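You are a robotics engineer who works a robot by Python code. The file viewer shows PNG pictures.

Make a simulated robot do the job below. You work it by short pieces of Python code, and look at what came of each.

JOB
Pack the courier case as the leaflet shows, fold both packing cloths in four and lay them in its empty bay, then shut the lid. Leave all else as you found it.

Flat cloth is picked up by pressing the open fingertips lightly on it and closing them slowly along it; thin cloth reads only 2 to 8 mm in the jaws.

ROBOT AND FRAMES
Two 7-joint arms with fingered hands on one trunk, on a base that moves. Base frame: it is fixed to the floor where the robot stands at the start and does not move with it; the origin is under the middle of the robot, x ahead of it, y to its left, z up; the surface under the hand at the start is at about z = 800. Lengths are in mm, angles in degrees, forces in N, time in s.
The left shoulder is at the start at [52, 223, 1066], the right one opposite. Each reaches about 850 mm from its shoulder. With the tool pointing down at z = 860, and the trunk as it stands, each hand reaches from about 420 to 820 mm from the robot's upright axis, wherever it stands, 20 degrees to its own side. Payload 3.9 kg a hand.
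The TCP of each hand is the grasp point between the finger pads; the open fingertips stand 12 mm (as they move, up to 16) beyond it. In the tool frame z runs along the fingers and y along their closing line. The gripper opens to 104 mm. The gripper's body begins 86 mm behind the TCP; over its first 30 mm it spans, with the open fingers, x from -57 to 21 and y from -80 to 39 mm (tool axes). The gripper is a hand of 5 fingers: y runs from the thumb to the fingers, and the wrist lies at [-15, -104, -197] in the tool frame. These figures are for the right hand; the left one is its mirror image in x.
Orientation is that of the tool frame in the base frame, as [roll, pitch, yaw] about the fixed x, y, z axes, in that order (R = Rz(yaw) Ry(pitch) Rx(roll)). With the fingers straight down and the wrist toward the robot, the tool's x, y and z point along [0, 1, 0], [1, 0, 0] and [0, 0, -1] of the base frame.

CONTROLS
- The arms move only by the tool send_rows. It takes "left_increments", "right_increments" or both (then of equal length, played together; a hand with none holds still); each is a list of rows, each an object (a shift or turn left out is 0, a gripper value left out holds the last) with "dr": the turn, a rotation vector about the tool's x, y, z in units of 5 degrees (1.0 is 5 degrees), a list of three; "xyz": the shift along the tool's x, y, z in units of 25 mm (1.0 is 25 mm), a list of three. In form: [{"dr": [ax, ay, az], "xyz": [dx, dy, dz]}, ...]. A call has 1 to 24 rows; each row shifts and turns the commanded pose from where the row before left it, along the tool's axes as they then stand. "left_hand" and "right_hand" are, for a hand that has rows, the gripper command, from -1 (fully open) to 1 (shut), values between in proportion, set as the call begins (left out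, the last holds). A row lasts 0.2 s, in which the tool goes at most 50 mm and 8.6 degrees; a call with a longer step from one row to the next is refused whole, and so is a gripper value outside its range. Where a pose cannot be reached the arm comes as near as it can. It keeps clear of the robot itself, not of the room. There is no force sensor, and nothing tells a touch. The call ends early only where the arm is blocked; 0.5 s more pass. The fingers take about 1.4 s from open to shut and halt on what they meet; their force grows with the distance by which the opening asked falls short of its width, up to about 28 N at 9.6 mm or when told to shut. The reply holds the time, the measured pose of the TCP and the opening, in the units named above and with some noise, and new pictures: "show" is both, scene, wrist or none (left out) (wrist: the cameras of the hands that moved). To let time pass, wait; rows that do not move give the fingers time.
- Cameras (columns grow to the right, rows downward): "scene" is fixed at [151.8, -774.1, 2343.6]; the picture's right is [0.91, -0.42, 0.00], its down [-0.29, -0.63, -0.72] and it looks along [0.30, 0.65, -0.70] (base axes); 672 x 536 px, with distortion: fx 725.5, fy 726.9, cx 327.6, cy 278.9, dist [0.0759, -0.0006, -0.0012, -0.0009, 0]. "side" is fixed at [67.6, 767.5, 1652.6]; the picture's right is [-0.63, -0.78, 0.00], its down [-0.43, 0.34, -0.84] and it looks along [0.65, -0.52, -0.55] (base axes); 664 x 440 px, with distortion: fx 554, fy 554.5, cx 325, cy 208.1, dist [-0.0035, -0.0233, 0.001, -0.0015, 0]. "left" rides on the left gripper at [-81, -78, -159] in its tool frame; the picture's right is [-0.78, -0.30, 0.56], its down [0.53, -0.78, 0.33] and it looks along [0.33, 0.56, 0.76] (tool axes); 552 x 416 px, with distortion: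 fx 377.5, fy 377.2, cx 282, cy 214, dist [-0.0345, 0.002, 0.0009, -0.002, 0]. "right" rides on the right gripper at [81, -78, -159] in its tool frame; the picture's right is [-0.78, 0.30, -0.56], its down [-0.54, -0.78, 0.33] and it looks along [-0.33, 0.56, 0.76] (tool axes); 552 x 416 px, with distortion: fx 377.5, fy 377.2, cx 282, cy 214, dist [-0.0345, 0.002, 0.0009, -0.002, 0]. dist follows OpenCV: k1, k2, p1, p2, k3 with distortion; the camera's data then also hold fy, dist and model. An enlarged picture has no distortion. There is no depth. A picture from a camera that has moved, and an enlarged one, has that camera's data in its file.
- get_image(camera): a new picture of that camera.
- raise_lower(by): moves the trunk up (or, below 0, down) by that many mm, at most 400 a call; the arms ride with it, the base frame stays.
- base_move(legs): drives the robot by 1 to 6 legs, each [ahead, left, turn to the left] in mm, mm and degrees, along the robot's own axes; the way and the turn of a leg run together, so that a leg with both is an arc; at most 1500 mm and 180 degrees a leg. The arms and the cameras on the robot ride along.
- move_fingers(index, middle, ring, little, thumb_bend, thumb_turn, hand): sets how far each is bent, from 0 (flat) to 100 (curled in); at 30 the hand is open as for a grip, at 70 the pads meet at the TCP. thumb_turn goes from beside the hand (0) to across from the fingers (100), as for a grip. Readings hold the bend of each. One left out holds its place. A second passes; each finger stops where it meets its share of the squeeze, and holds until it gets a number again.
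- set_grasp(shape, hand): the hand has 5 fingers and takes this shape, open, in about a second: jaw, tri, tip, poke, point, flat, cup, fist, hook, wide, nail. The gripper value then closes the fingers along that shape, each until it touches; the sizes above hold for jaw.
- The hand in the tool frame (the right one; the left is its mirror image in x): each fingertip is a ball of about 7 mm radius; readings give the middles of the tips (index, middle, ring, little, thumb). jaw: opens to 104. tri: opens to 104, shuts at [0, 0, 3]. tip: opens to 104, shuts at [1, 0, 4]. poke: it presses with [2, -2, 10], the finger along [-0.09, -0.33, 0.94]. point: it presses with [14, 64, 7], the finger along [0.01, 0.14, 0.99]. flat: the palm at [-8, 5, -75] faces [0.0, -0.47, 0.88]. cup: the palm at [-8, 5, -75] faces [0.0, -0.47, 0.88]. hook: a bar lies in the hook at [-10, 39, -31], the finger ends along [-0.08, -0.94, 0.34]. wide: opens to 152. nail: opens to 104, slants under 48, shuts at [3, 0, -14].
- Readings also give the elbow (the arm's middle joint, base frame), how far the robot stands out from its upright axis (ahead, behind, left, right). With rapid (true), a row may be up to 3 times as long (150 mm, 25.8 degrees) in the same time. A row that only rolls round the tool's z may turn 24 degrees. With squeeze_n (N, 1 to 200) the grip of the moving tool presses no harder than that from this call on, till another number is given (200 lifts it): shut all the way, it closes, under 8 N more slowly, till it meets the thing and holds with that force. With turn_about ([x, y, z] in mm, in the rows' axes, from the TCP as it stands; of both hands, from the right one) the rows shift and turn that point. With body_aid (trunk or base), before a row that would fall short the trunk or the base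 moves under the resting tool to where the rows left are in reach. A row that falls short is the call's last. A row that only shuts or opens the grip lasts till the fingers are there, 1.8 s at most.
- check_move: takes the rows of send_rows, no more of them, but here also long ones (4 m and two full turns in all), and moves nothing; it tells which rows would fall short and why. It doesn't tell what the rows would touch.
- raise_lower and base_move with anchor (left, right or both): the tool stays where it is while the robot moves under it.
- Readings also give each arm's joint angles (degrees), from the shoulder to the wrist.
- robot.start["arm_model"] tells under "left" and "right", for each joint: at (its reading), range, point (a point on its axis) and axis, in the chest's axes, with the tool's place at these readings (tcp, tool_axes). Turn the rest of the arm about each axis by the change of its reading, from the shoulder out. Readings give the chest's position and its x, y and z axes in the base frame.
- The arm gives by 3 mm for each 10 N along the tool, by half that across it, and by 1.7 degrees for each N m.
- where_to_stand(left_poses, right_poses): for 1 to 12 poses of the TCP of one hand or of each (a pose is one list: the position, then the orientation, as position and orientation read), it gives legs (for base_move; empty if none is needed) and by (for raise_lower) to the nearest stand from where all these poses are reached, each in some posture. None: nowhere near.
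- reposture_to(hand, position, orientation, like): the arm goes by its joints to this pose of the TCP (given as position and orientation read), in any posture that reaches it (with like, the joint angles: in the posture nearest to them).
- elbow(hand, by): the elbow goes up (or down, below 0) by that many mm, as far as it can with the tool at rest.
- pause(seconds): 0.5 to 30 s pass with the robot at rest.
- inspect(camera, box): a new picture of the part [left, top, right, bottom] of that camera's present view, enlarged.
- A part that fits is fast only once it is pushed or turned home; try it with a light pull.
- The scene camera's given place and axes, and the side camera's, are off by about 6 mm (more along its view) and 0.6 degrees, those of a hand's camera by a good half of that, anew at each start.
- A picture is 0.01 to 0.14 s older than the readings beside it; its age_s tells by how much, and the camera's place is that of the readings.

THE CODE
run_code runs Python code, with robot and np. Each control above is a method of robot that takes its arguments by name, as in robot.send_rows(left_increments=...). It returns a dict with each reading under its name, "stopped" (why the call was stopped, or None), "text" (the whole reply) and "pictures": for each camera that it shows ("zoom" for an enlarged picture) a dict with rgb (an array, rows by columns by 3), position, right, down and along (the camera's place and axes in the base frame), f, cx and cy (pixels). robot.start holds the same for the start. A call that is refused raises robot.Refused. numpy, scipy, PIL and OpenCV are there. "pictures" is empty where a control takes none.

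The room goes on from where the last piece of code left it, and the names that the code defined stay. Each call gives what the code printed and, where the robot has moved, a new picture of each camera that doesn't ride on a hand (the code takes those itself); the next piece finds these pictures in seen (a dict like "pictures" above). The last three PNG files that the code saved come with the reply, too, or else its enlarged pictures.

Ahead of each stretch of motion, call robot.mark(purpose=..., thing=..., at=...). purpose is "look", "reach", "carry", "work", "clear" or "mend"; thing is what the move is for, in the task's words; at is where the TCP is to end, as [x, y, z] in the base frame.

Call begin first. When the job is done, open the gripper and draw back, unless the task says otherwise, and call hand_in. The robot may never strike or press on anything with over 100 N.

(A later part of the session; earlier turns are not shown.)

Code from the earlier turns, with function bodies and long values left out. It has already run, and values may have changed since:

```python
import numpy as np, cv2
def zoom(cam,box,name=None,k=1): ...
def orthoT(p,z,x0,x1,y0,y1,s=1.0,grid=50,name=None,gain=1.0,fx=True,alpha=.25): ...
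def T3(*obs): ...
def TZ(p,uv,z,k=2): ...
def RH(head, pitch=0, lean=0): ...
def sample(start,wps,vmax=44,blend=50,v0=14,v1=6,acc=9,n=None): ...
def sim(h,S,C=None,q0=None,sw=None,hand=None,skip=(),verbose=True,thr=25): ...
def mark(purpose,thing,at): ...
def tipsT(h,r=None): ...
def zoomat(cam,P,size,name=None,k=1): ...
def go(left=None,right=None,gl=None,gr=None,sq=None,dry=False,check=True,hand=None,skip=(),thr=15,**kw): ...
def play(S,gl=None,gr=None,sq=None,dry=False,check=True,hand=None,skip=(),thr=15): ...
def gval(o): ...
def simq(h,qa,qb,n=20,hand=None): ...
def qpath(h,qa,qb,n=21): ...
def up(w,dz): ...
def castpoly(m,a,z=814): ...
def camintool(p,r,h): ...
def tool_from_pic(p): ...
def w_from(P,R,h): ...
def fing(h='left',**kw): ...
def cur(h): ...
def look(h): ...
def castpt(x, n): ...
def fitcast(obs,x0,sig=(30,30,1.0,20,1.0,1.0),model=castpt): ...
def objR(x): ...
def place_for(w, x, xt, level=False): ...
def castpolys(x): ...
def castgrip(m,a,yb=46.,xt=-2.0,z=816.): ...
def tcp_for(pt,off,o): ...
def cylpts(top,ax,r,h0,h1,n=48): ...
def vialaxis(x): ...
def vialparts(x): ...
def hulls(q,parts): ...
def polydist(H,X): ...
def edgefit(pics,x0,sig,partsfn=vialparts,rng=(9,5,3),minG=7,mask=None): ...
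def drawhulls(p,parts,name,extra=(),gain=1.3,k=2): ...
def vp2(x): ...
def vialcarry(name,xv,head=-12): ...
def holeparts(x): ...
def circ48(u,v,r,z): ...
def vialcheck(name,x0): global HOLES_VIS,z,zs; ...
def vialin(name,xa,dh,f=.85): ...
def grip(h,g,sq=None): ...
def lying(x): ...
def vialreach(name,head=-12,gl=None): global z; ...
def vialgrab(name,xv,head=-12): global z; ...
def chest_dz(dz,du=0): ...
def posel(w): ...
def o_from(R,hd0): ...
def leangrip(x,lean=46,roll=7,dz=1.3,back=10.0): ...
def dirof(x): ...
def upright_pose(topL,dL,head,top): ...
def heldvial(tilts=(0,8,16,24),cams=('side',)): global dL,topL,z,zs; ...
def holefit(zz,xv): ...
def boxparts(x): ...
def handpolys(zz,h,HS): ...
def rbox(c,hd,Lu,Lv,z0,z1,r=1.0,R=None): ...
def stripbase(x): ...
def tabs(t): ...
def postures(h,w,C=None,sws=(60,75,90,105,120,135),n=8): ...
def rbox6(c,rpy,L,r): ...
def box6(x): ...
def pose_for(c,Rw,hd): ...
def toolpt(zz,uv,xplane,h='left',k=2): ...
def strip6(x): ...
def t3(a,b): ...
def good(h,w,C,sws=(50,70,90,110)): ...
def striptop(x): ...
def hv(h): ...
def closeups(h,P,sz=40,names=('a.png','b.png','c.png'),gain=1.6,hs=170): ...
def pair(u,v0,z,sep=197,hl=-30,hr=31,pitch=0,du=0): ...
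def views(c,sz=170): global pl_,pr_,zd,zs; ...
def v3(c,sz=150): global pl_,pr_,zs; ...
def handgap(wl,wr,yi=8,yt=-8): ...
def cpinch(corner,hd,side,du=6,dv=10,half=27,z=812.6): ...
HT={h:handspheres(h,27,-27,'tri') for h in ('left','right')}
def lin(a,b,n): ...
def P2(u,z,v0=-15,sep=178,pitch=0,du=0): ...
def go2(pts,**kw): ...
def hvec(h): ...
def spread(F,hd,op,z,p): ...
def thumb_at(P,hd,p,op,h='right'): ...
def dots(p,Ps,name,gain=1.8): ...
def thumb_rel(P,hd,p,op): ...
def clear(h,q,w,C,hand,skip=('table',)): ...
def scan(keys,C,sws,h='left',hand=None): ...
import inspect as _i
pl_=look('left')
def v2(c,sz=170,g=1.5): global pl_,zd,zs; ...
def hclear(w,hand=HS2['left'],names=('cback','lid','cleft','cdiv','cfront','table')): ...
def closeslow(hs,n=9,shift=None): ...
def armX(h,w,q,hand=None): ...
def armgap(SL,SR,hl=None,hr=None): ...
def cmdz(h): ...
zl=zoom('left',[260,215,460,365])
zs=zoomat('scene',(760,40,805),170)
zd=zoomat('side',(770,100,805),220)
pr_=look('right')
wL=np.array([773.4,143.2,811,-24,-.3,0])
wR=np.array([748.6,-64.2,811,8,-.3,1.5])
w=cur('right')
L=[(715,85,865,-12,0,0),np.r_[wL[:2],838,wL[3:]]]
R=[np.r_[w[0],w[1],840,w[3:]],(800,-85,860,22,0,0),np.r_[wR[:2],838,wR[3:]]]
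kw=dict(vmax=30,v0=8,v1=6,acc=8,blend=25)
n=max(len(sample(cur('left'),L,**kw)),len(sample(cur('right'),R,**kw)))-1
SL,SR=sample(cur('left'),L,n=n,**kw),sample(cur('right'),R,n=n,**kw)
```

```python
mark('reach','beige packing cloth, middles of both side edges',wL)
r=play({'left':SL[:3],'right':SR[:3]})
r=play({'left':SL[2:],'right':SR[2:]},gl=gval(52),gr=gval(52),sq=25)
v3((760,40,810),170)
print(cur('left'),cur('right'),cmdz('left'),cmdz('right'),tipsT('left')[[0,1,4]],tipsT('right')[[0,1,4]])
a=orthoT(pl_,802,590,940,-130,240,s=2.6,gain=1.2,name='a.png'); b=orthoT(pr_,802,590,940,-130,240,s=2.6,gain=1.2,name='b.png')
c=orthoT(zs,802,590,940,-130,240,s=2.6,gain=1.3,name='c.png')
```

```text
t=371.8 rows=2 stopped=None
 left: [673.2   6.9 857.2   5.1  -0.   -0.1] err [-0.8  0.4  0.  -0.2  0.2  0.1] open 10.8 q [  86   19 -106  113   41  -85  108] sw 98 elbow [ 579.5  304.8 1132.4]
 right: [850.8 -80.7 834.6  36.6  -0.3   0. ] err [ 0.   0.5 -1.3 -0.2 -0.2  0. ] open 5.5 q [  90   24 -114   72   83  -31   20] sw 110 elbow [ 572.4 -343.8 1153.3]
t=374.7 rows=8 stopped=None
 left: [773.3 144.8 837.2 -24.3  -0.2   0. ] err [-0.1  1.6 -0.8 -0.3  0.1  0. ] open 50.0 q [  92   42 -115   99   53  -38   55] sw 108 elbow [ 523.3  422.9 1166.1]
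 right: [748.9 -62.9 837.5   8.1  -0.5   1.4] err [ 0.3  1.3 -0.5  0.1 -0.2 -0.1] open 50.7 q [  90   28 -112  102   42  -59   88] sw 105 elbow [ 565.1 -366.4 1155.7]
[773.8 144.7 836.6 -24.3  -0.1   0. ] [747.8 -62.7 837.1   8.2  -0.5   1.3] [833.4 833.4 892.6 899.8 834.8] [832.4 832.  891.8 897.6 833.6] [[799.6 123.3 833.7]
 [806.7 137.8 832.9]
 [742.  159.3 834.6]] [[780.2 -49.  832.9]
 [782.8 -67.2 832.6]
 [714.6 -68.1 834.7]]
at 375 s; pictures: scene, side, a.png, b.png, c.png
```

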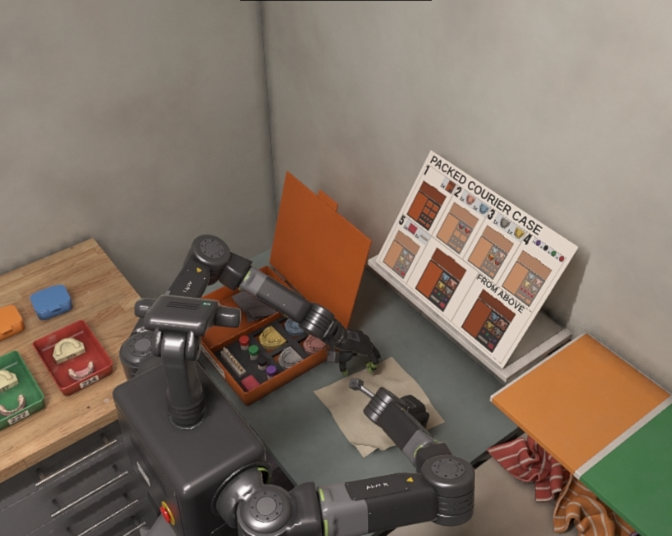

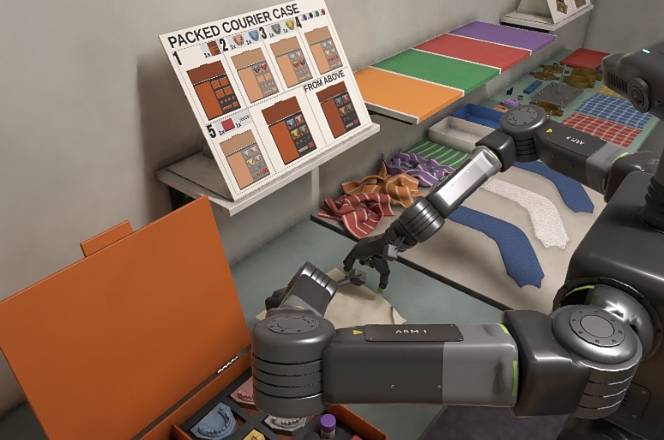

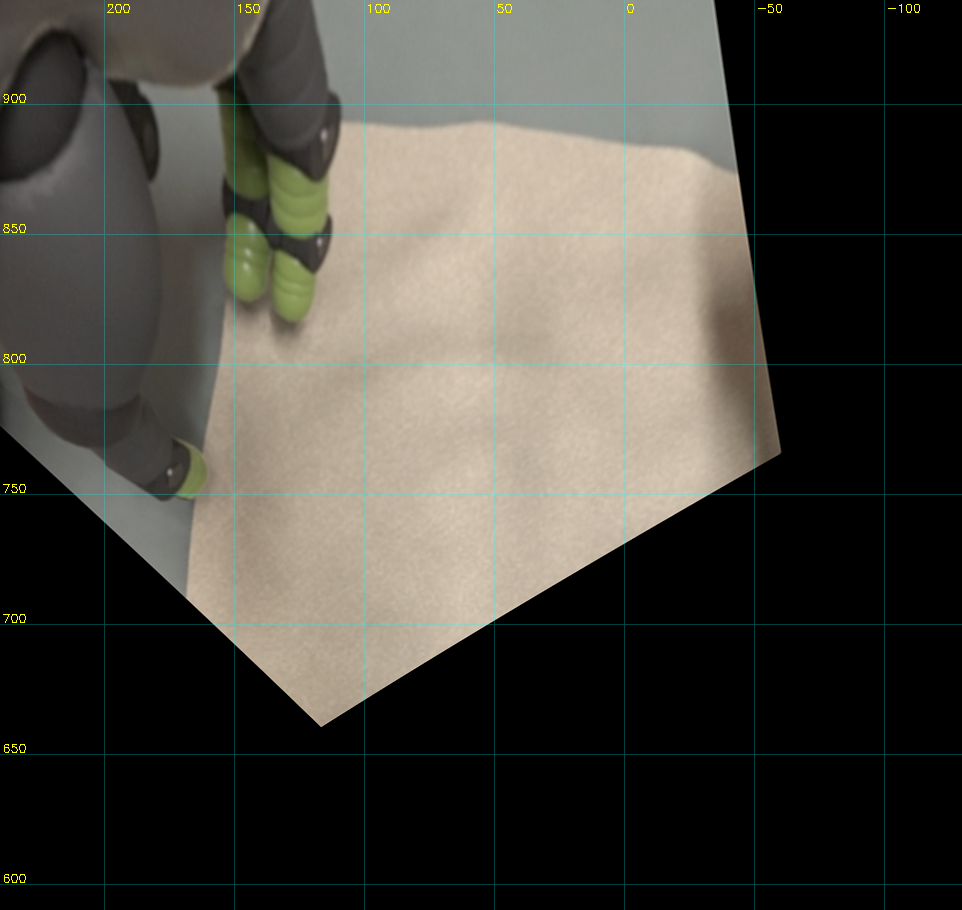

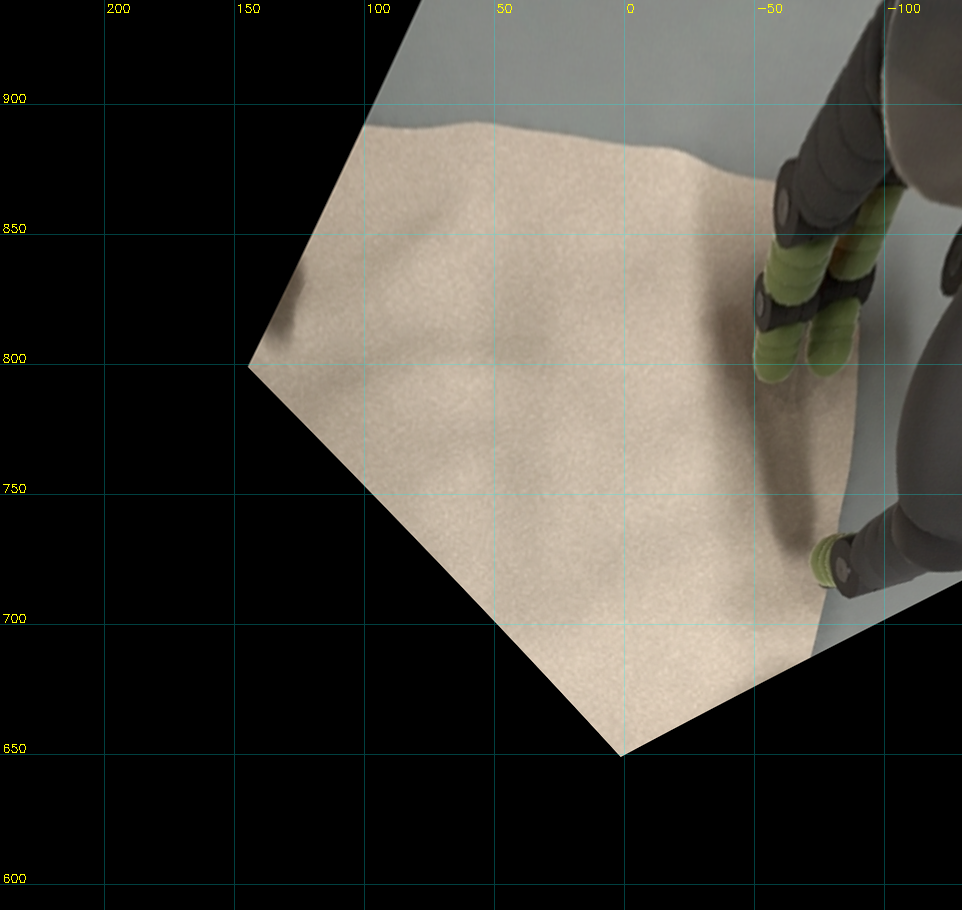

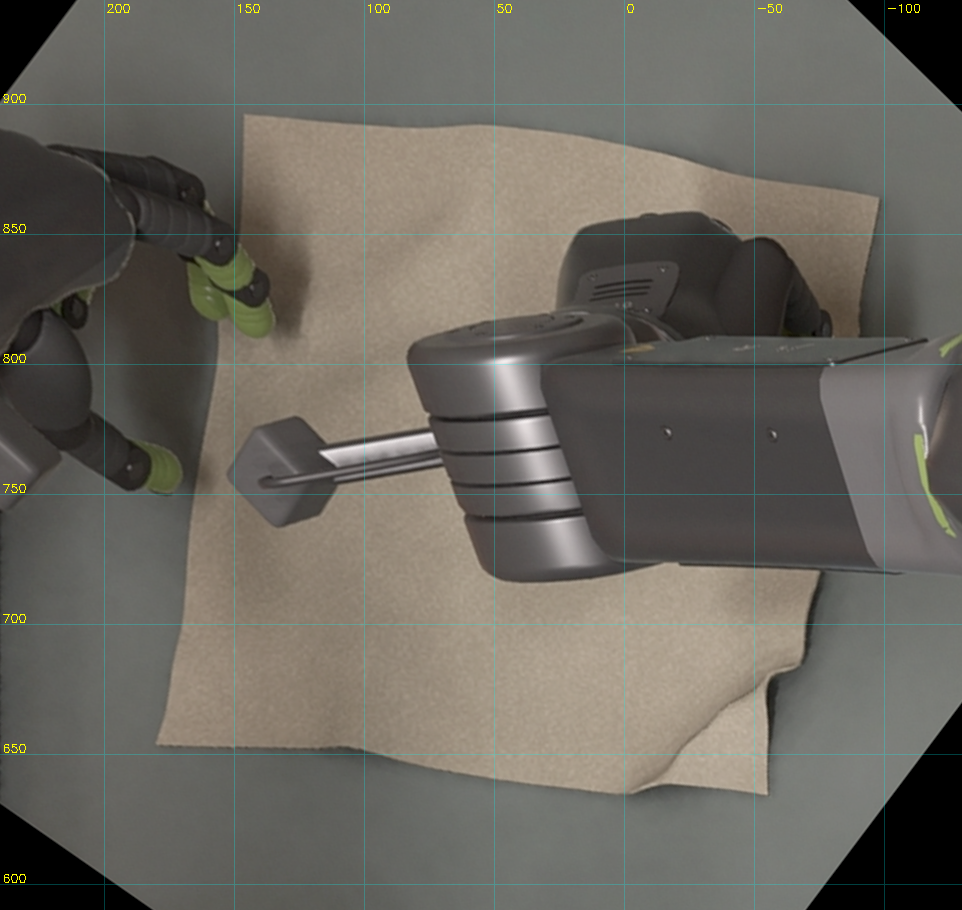

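```python
l=cur('left'); r_=cur('right')
wL=l+[0.3,-3.5,-26.7,0,.6,0]; wR=r_+[.3,1,-25.5,0,.6,0]
r=go(left=[wL],right=[wR],vmax=12,v0=10,v1=3,acc=5)
print(cmdz('left'),cmdz('right'),tipsT('left')[[0,1,4],2],tipsT('right')[[0,1,4],2])
sh={'left':RH(*wL[3:]).T@np.array([-.8,-6,0]),'right':RH(*wR[3:]).T@np.array([.8,6,0])}
mark('work','beige packing cloth: first fold',wL)
r=closeslow(['left','right'],n=11,shift=sh)
v3((760,40,810),170)
```

```text
t=375.7 rows=3 stopped=None
 left: [773.5 139.8 812.4 -24.3   0.3  -0. ] err [-0.6 -1.3  2.5 -0.  -0.2 -0. ] open 50.1 q [  89   40 -115   97   49  -36   57] sw 108 elbow [ 525.2  414.7 1147.2]
 right: [749.9 -61.8 812.8   8.2   0.5   1.3] err [ 1.9 -0.1  1.2 -0.   0.4  0. ] open 51.2 q [  87   26 -114  100   38  -57   90] sw 106 elbow [ 567.2 -358.3 1137.9]
[807.2 807.2 866.  873.  807.8] [807.2 806.8 866.2 871.8 807.6] [809.2 808.4 809.5] [808.8 808.5 809.4]
left None [773.4 133.8 812.4 -24.3   0.3  -0.1] open 0.1 [[-9.5, 2.6, 4.3], [8.9, 2.7, 5.6], [-0.4, -13.4, 4.6]] [70.0, 71.0, 95.0, 96.0, 68.0, 100.0]
right None [752.1 -55.1 813.1   8.1   0.4   1.4] open 0.0 [[10.1, 0.8, 4.5], [-8.8, 2.5, 3.9], [-0.7, -11.8, 3.8]] [70.0, 71.0, 97.0, 98.0, 70.0, 100.0]
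at 379 s; pictures: scene, side, a.png, b.png, c.png
```

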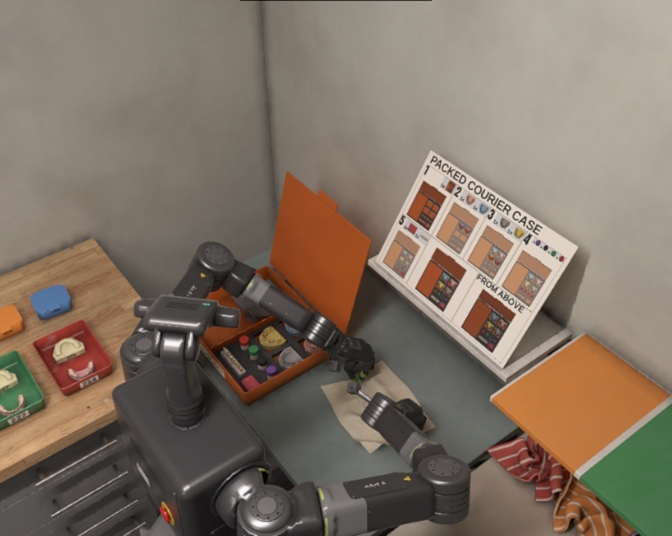

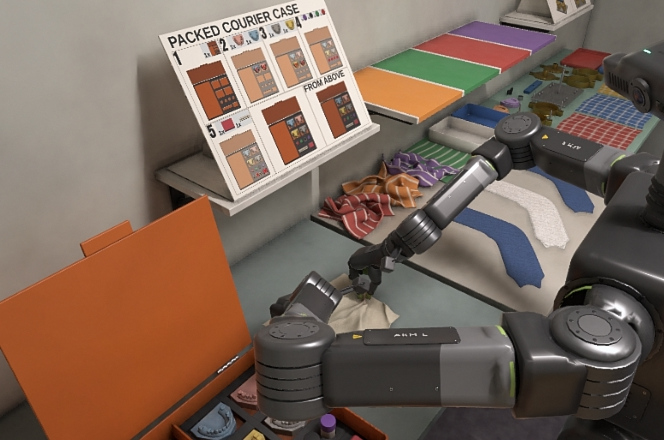

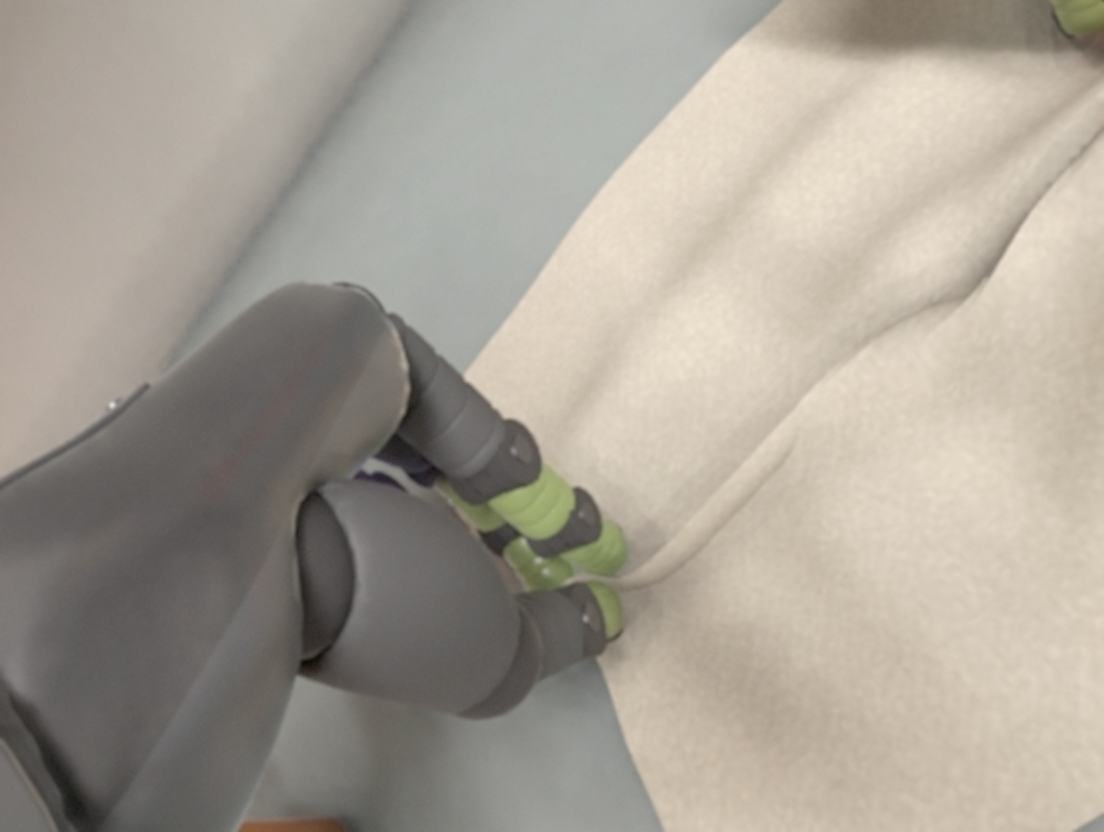

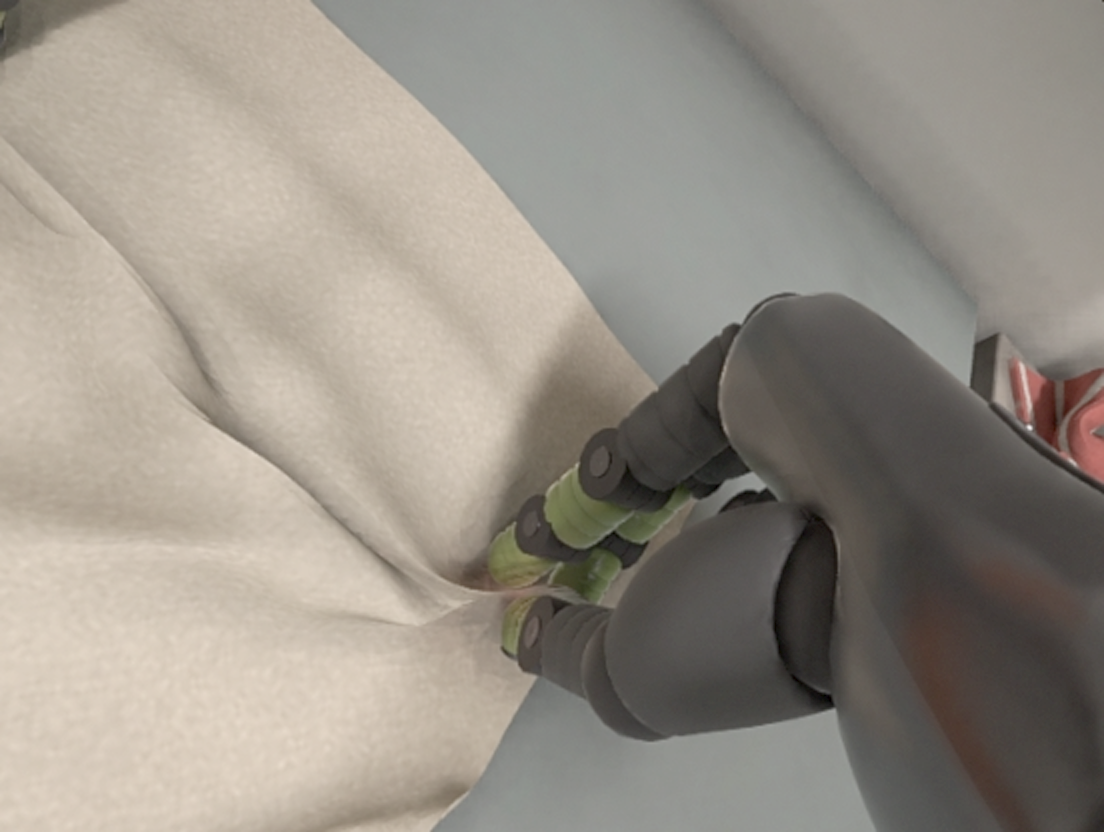

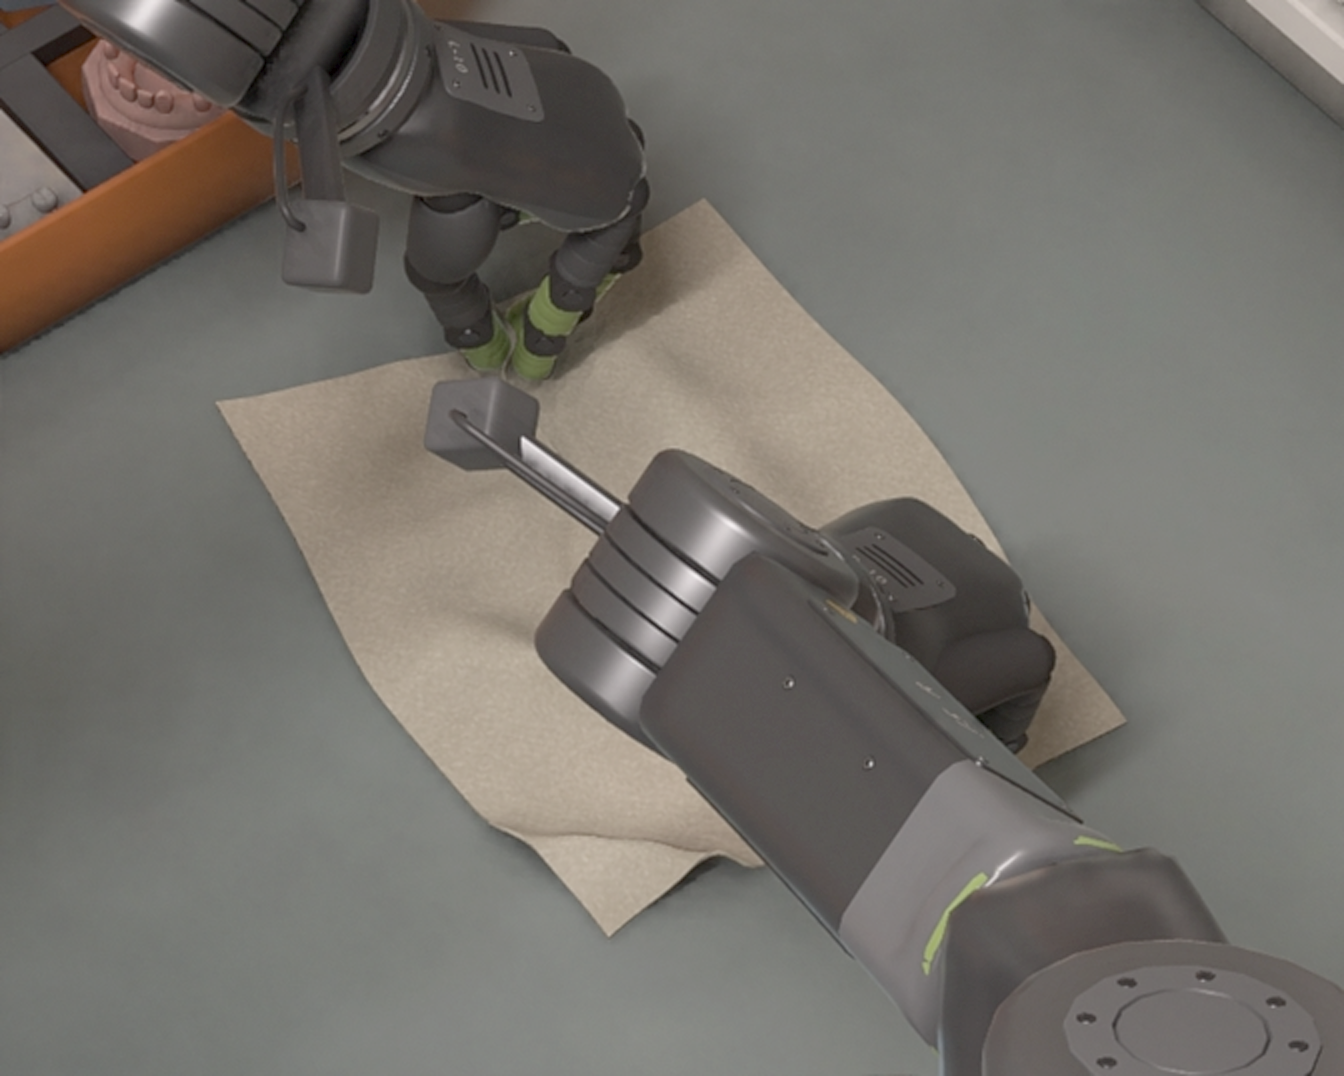

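```python
def PP(u,v,z,rot,sep=198,hd=16,pitch=0,lean=1.0):
    d=np.array([-np.sin(np.radians(rot)),np.cos(np.radians(rot))])*sep/2
    return np.r_[u+d[0],v+d[1],z,rot-hd,pitch,-lean],np.r_[u-d[0],v-d[1],z,rot+hd,pitch,lean]
pts=[PP(763,39.5,850,-6,192),PP(768,36,895,-3,196),PP(772,32,926,0,197)]
print([handgap(*p) for p in pts])
r=go2(pts,vmax=20,v0=6,v1=6,acc=5)
v3((770,30,870),150)
zd=zoomat('side',(770,30,860),200); drawhulls(zd,[],'c.png',gain=1.4)
```

```text
[(25.8, 'cam', 'cam'), (29.8, 'cam', 'cam'), (30.8, 'cam', 'cam')]
t=380.8 rows=8 stopped=None
 left: [771.5 131.  923.8 -16.   -0.1  -0.9] err [-0.5  0.5 -2.2 -0.  -0.1  0.1] open 0.1 q [ 101   42 -110  105   60  -51   61] sw 105 elbow [ 517.3  424.1 1203.8]
 right: [773.  -67.2 925.   15.8  -0.1   1. ] err [ 1.  -0.7 -1.  -0.2 -0.1  0. ] open 0.0 q [ 100   31 -110  102   58  -55   71] sw 106 elbow [ 553.9 -380.6 1206.7]
at 383 s; pictures: scene, side, a.png, b.png, c.png
```

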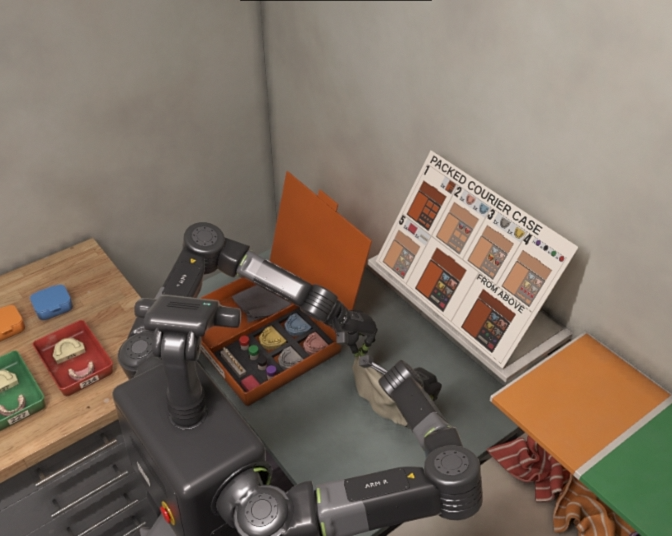

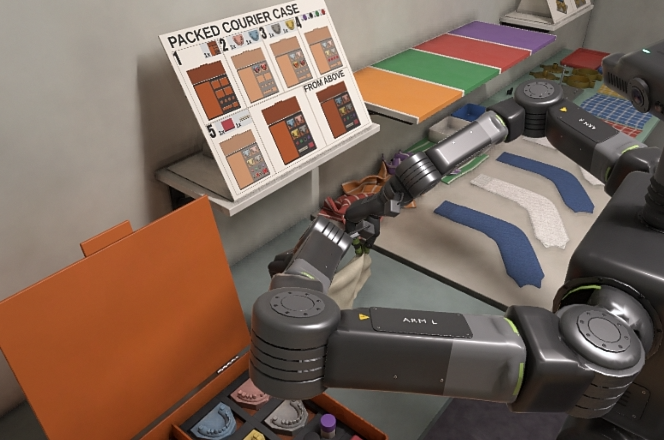

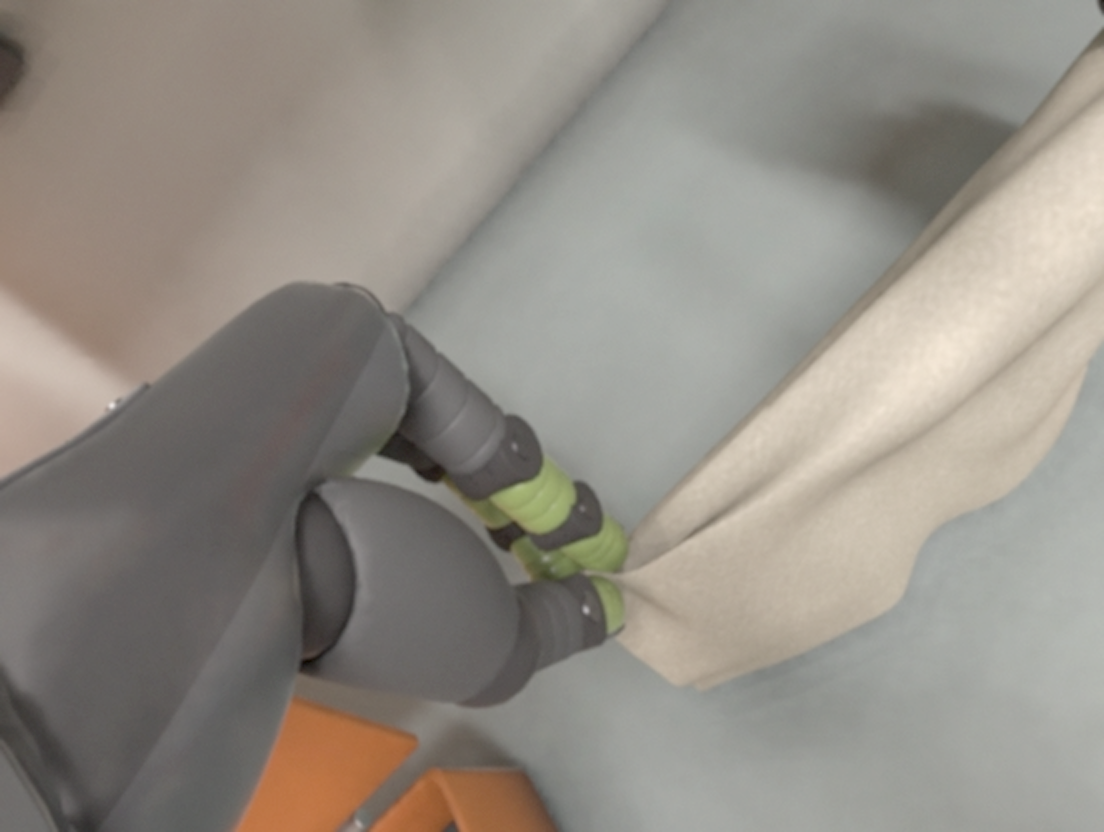

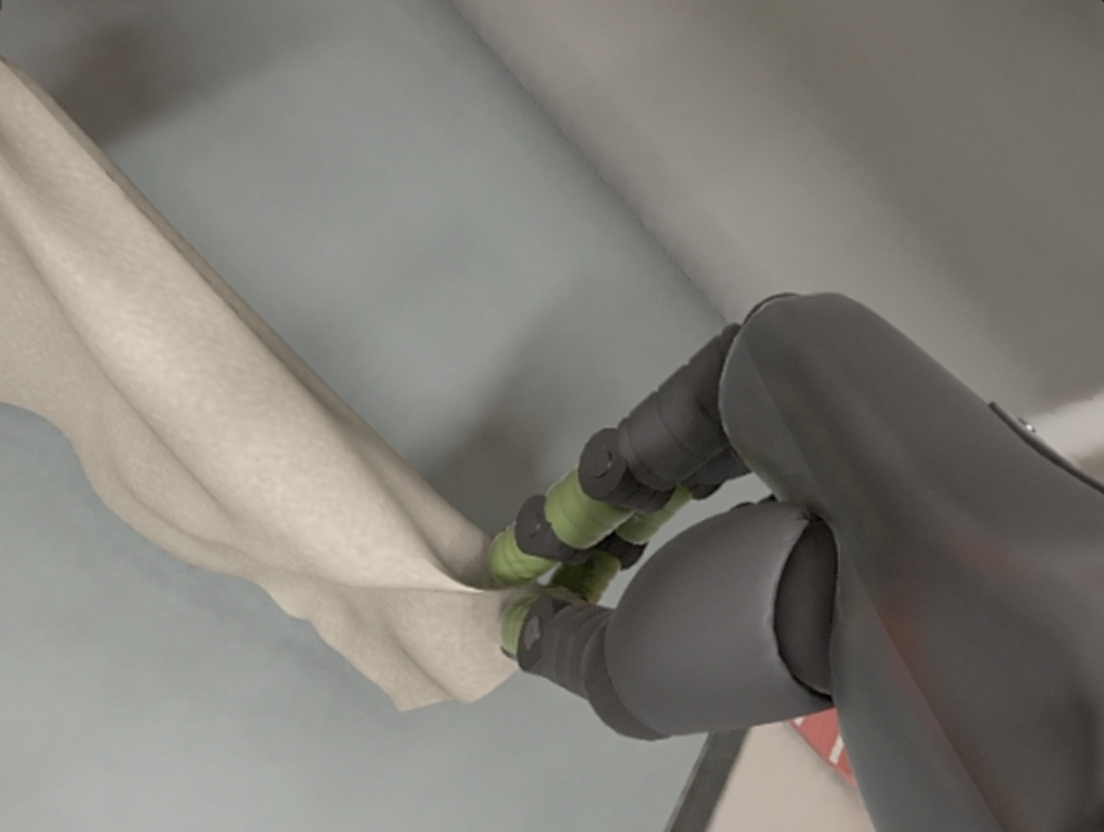

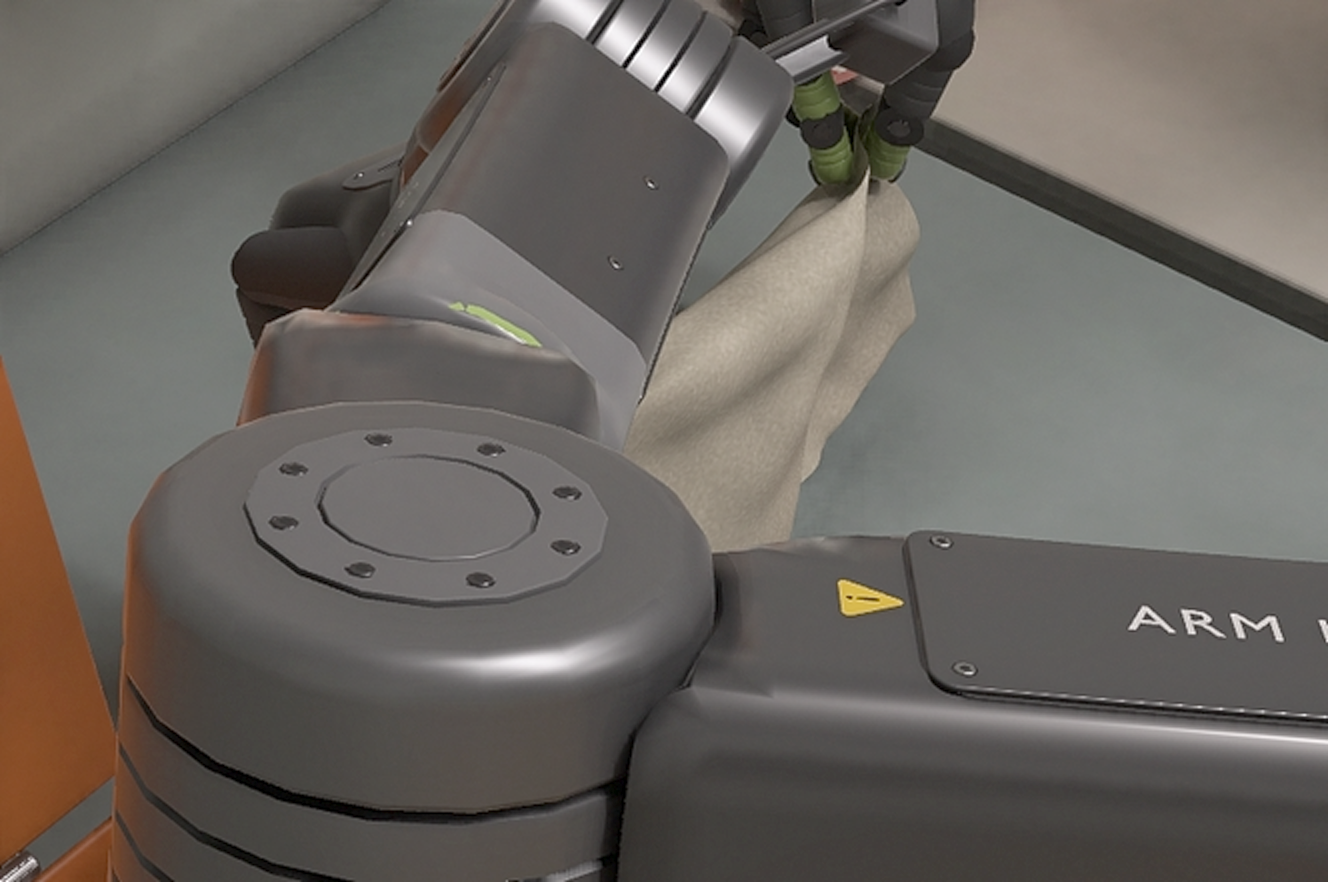

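```python
drawhulls(zs,[],'a.png',gain=1.4)
print(T3((pr_,(402,711),2),(zd,(914,320),2)))
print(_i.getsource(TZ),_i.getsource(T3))
```

```text
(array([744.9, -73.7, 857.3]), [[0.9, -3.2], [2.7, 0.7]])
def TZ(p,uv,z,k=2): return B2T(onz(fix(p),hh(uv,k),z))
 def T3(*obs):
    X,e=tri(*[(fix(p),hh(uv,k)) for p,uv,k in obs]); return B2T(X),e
at 383 s; pictures: a.png
```

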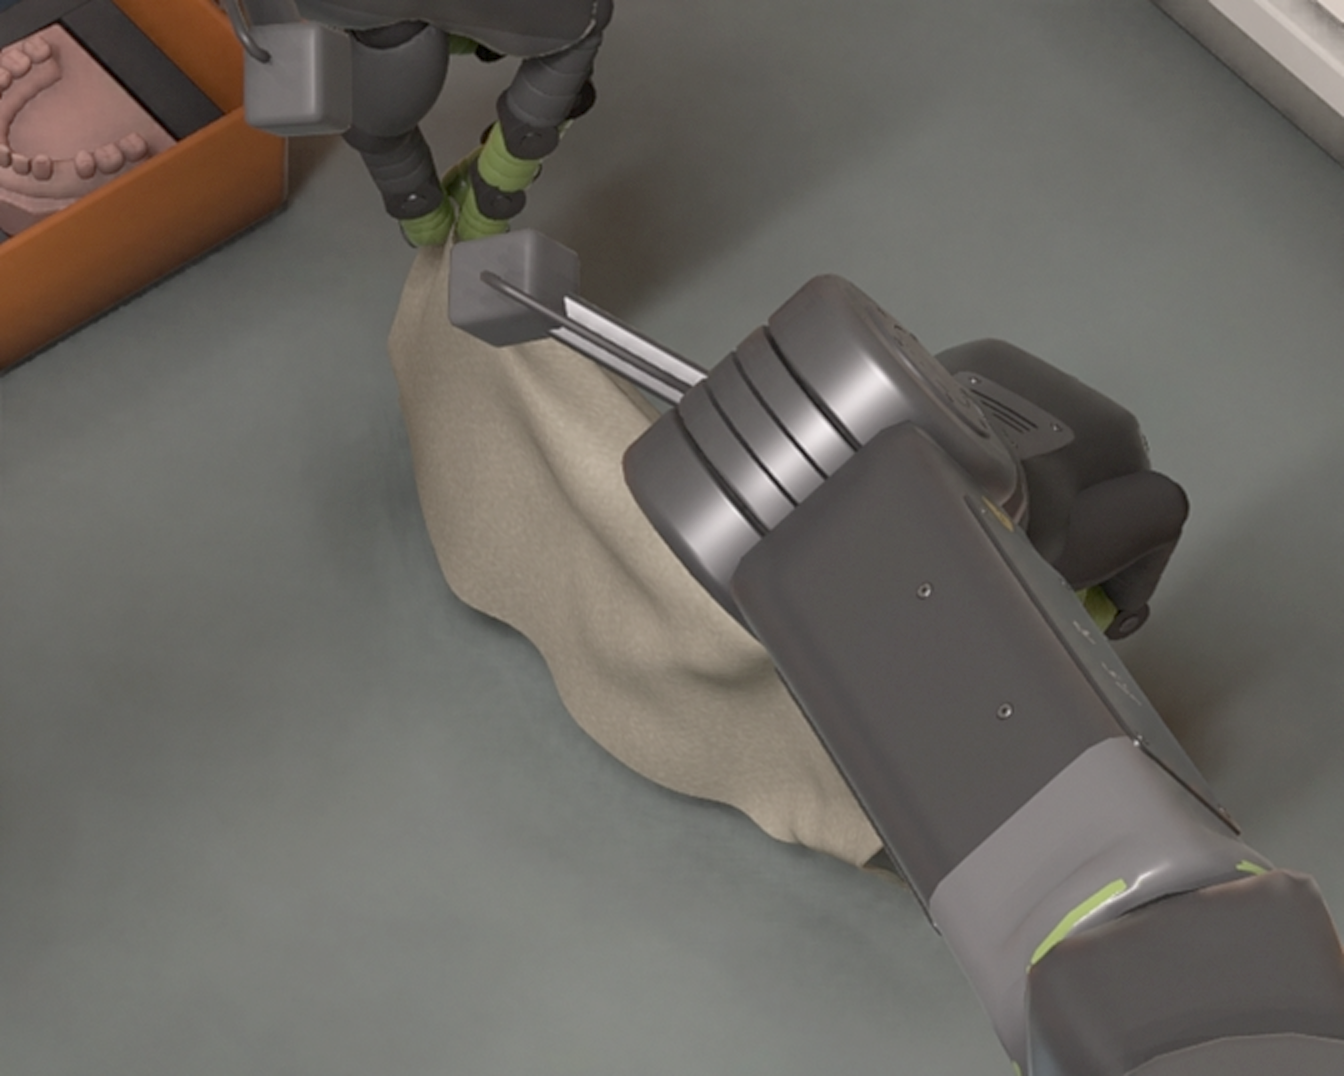

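```python
pts=[PP(738,32,915,1,200),PP(700,32,898,2,201),PP(662,32,882,3,201)]
go2(pts+[PP(618,32,842,4,201)],dry=True,thr=30,skip=('table','beige_cloth'),vmax=18,v0=8,v1=6,acc=5)
r=go2(pts,vmax=18,v0=8,v1=6,acc=5)
v3((700,30,850),150)
zd=zoomat('side',(700,30,840),220); drawhulls(zd,[],'c.png',gain=1.4)
```

```text
left n=12 margin(10, 'j4', 11) fails[] q_end [  90   50 -119  134   26  -65   94] {}
right n=12 margin(17, 'j4', 11) fails[] q_end [  92   34 -119  127   31  -64   95] {}
every row is in reach
left fingertips at the last pose, as now bent (base frame): [[572.0, 249.0, 839.0], [573.0, 265.0, 837.0], [567.0, 284.0, 908.0], [565.0, 295.0, 912.0], [560.0, 257.0, 839.0]]
right fingertips at the last pose, as now bent (base frame): [[621.0, 71.0, 838.0], [633.0, 56.0, 838.0], [636.0, 38.0, 907.0], [642.0, 27.0, 911.0], [616.0, 55.0, 838.0]]
t=385.3 rows=9 stopped=None
 left: [657.3 131.7 881.4 -13.2  -0.2  -1.1] err [ 0.6 -0.7 -0.6 -0.2 -0.2 -0.1] open 0.1 q [  95   49 -113  129   39  -62   83] sw 103 elbow [ 491.   452.7 1174.9]
 right: [667.6 -67.3 881.5  18.7   0.2   1.3] err [ 0.3  1.1 -0.5 -0.3  0.2  0.3] open 0.0 q [  96   35 -113  122   41  -61   87] sw 105 elbow [ 545.9 -403.6 1183.6]
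at 386 s; pictures: scene, side, a.png, b.png, c.png
```

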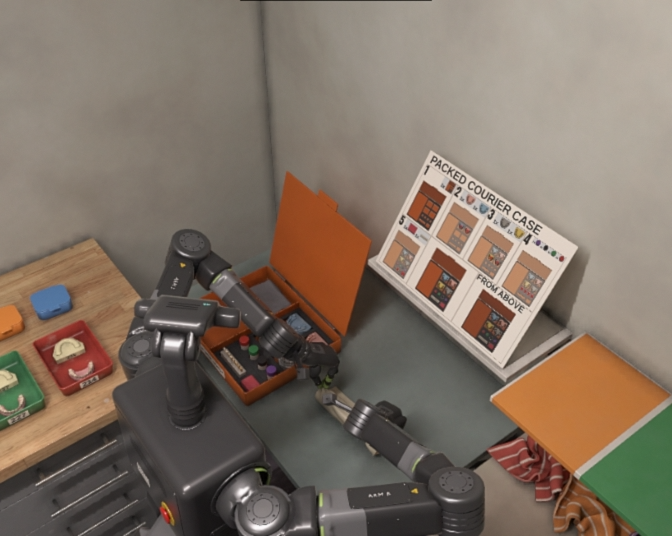

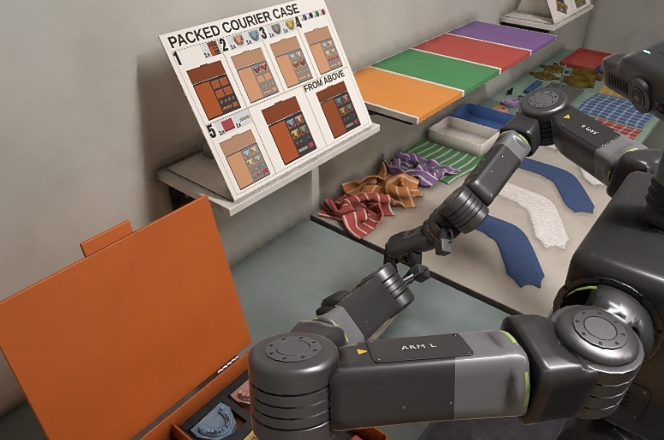

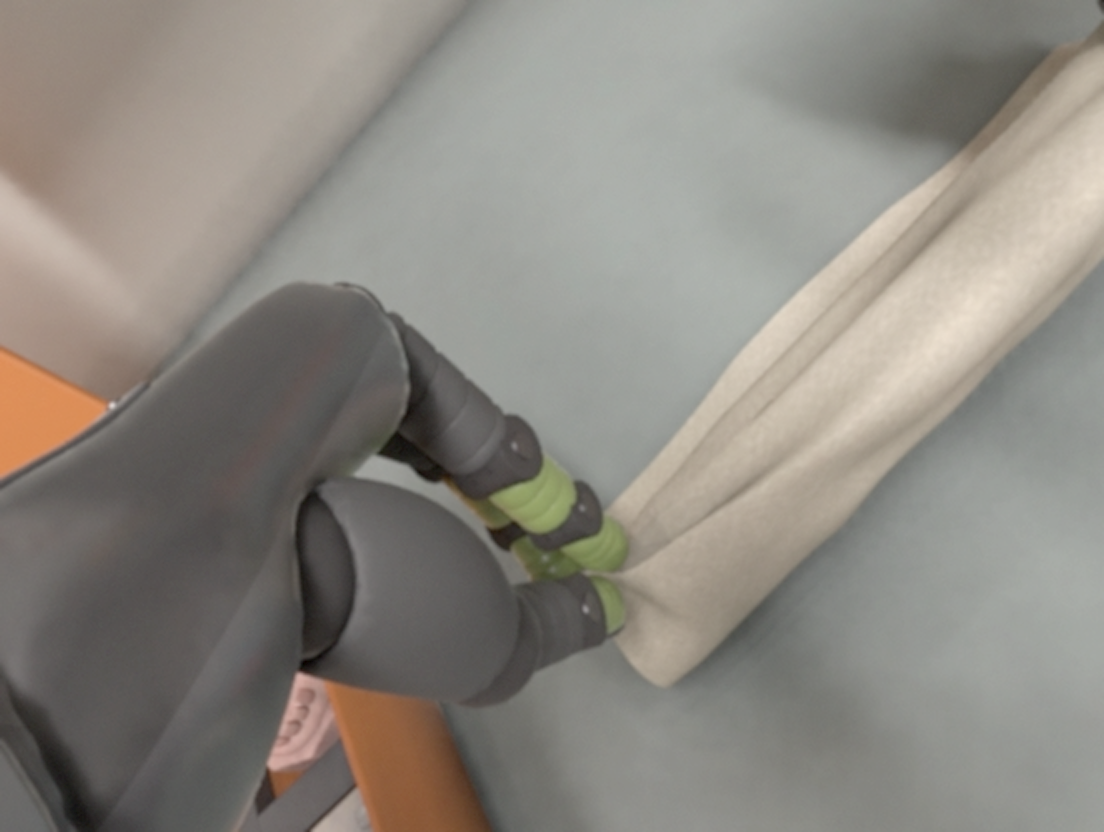

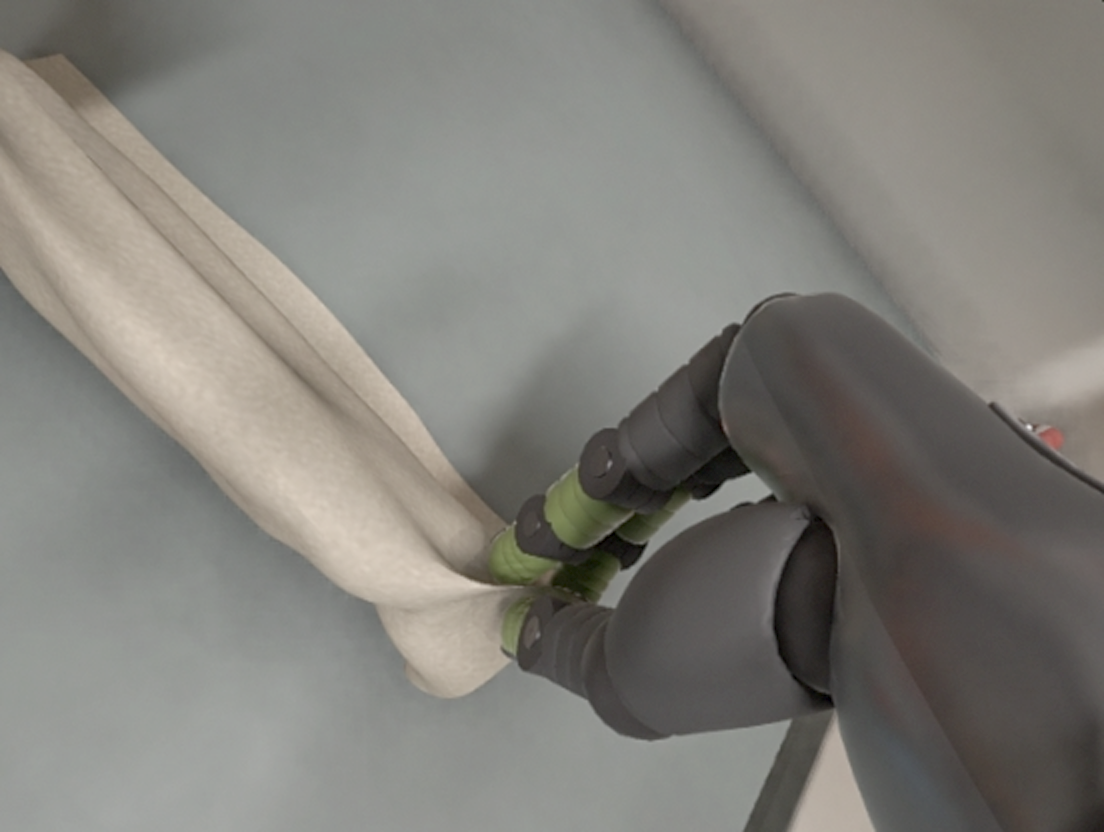

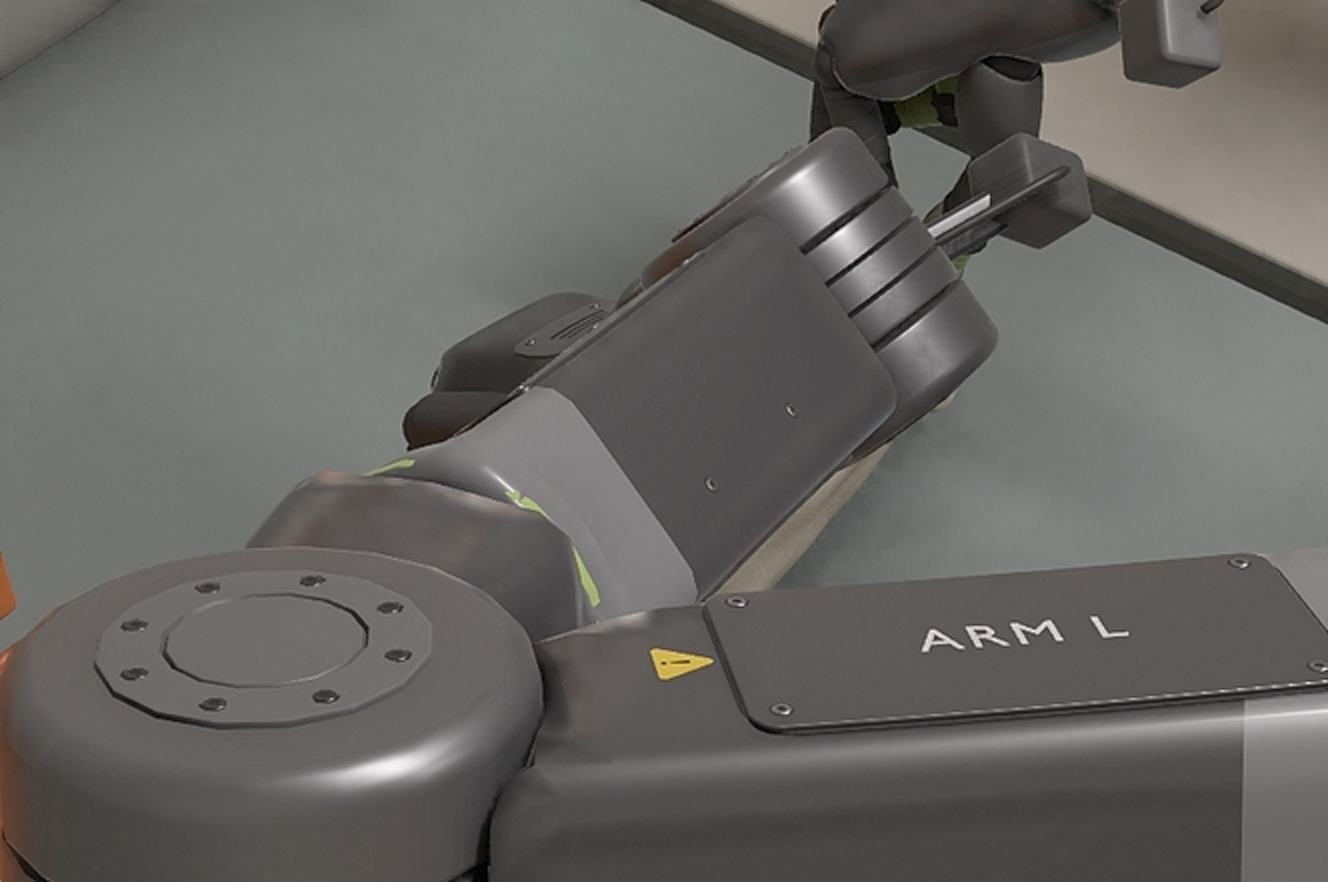

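```python
drawhulls(zs,[],'a.png',gain=1.4)
zr=zoom('right',[150,260,290,380]); drawhulls(zr,[],'b.png',gain=1.3)
```

```text
at 386 s; pictures: a.png, b.png
```

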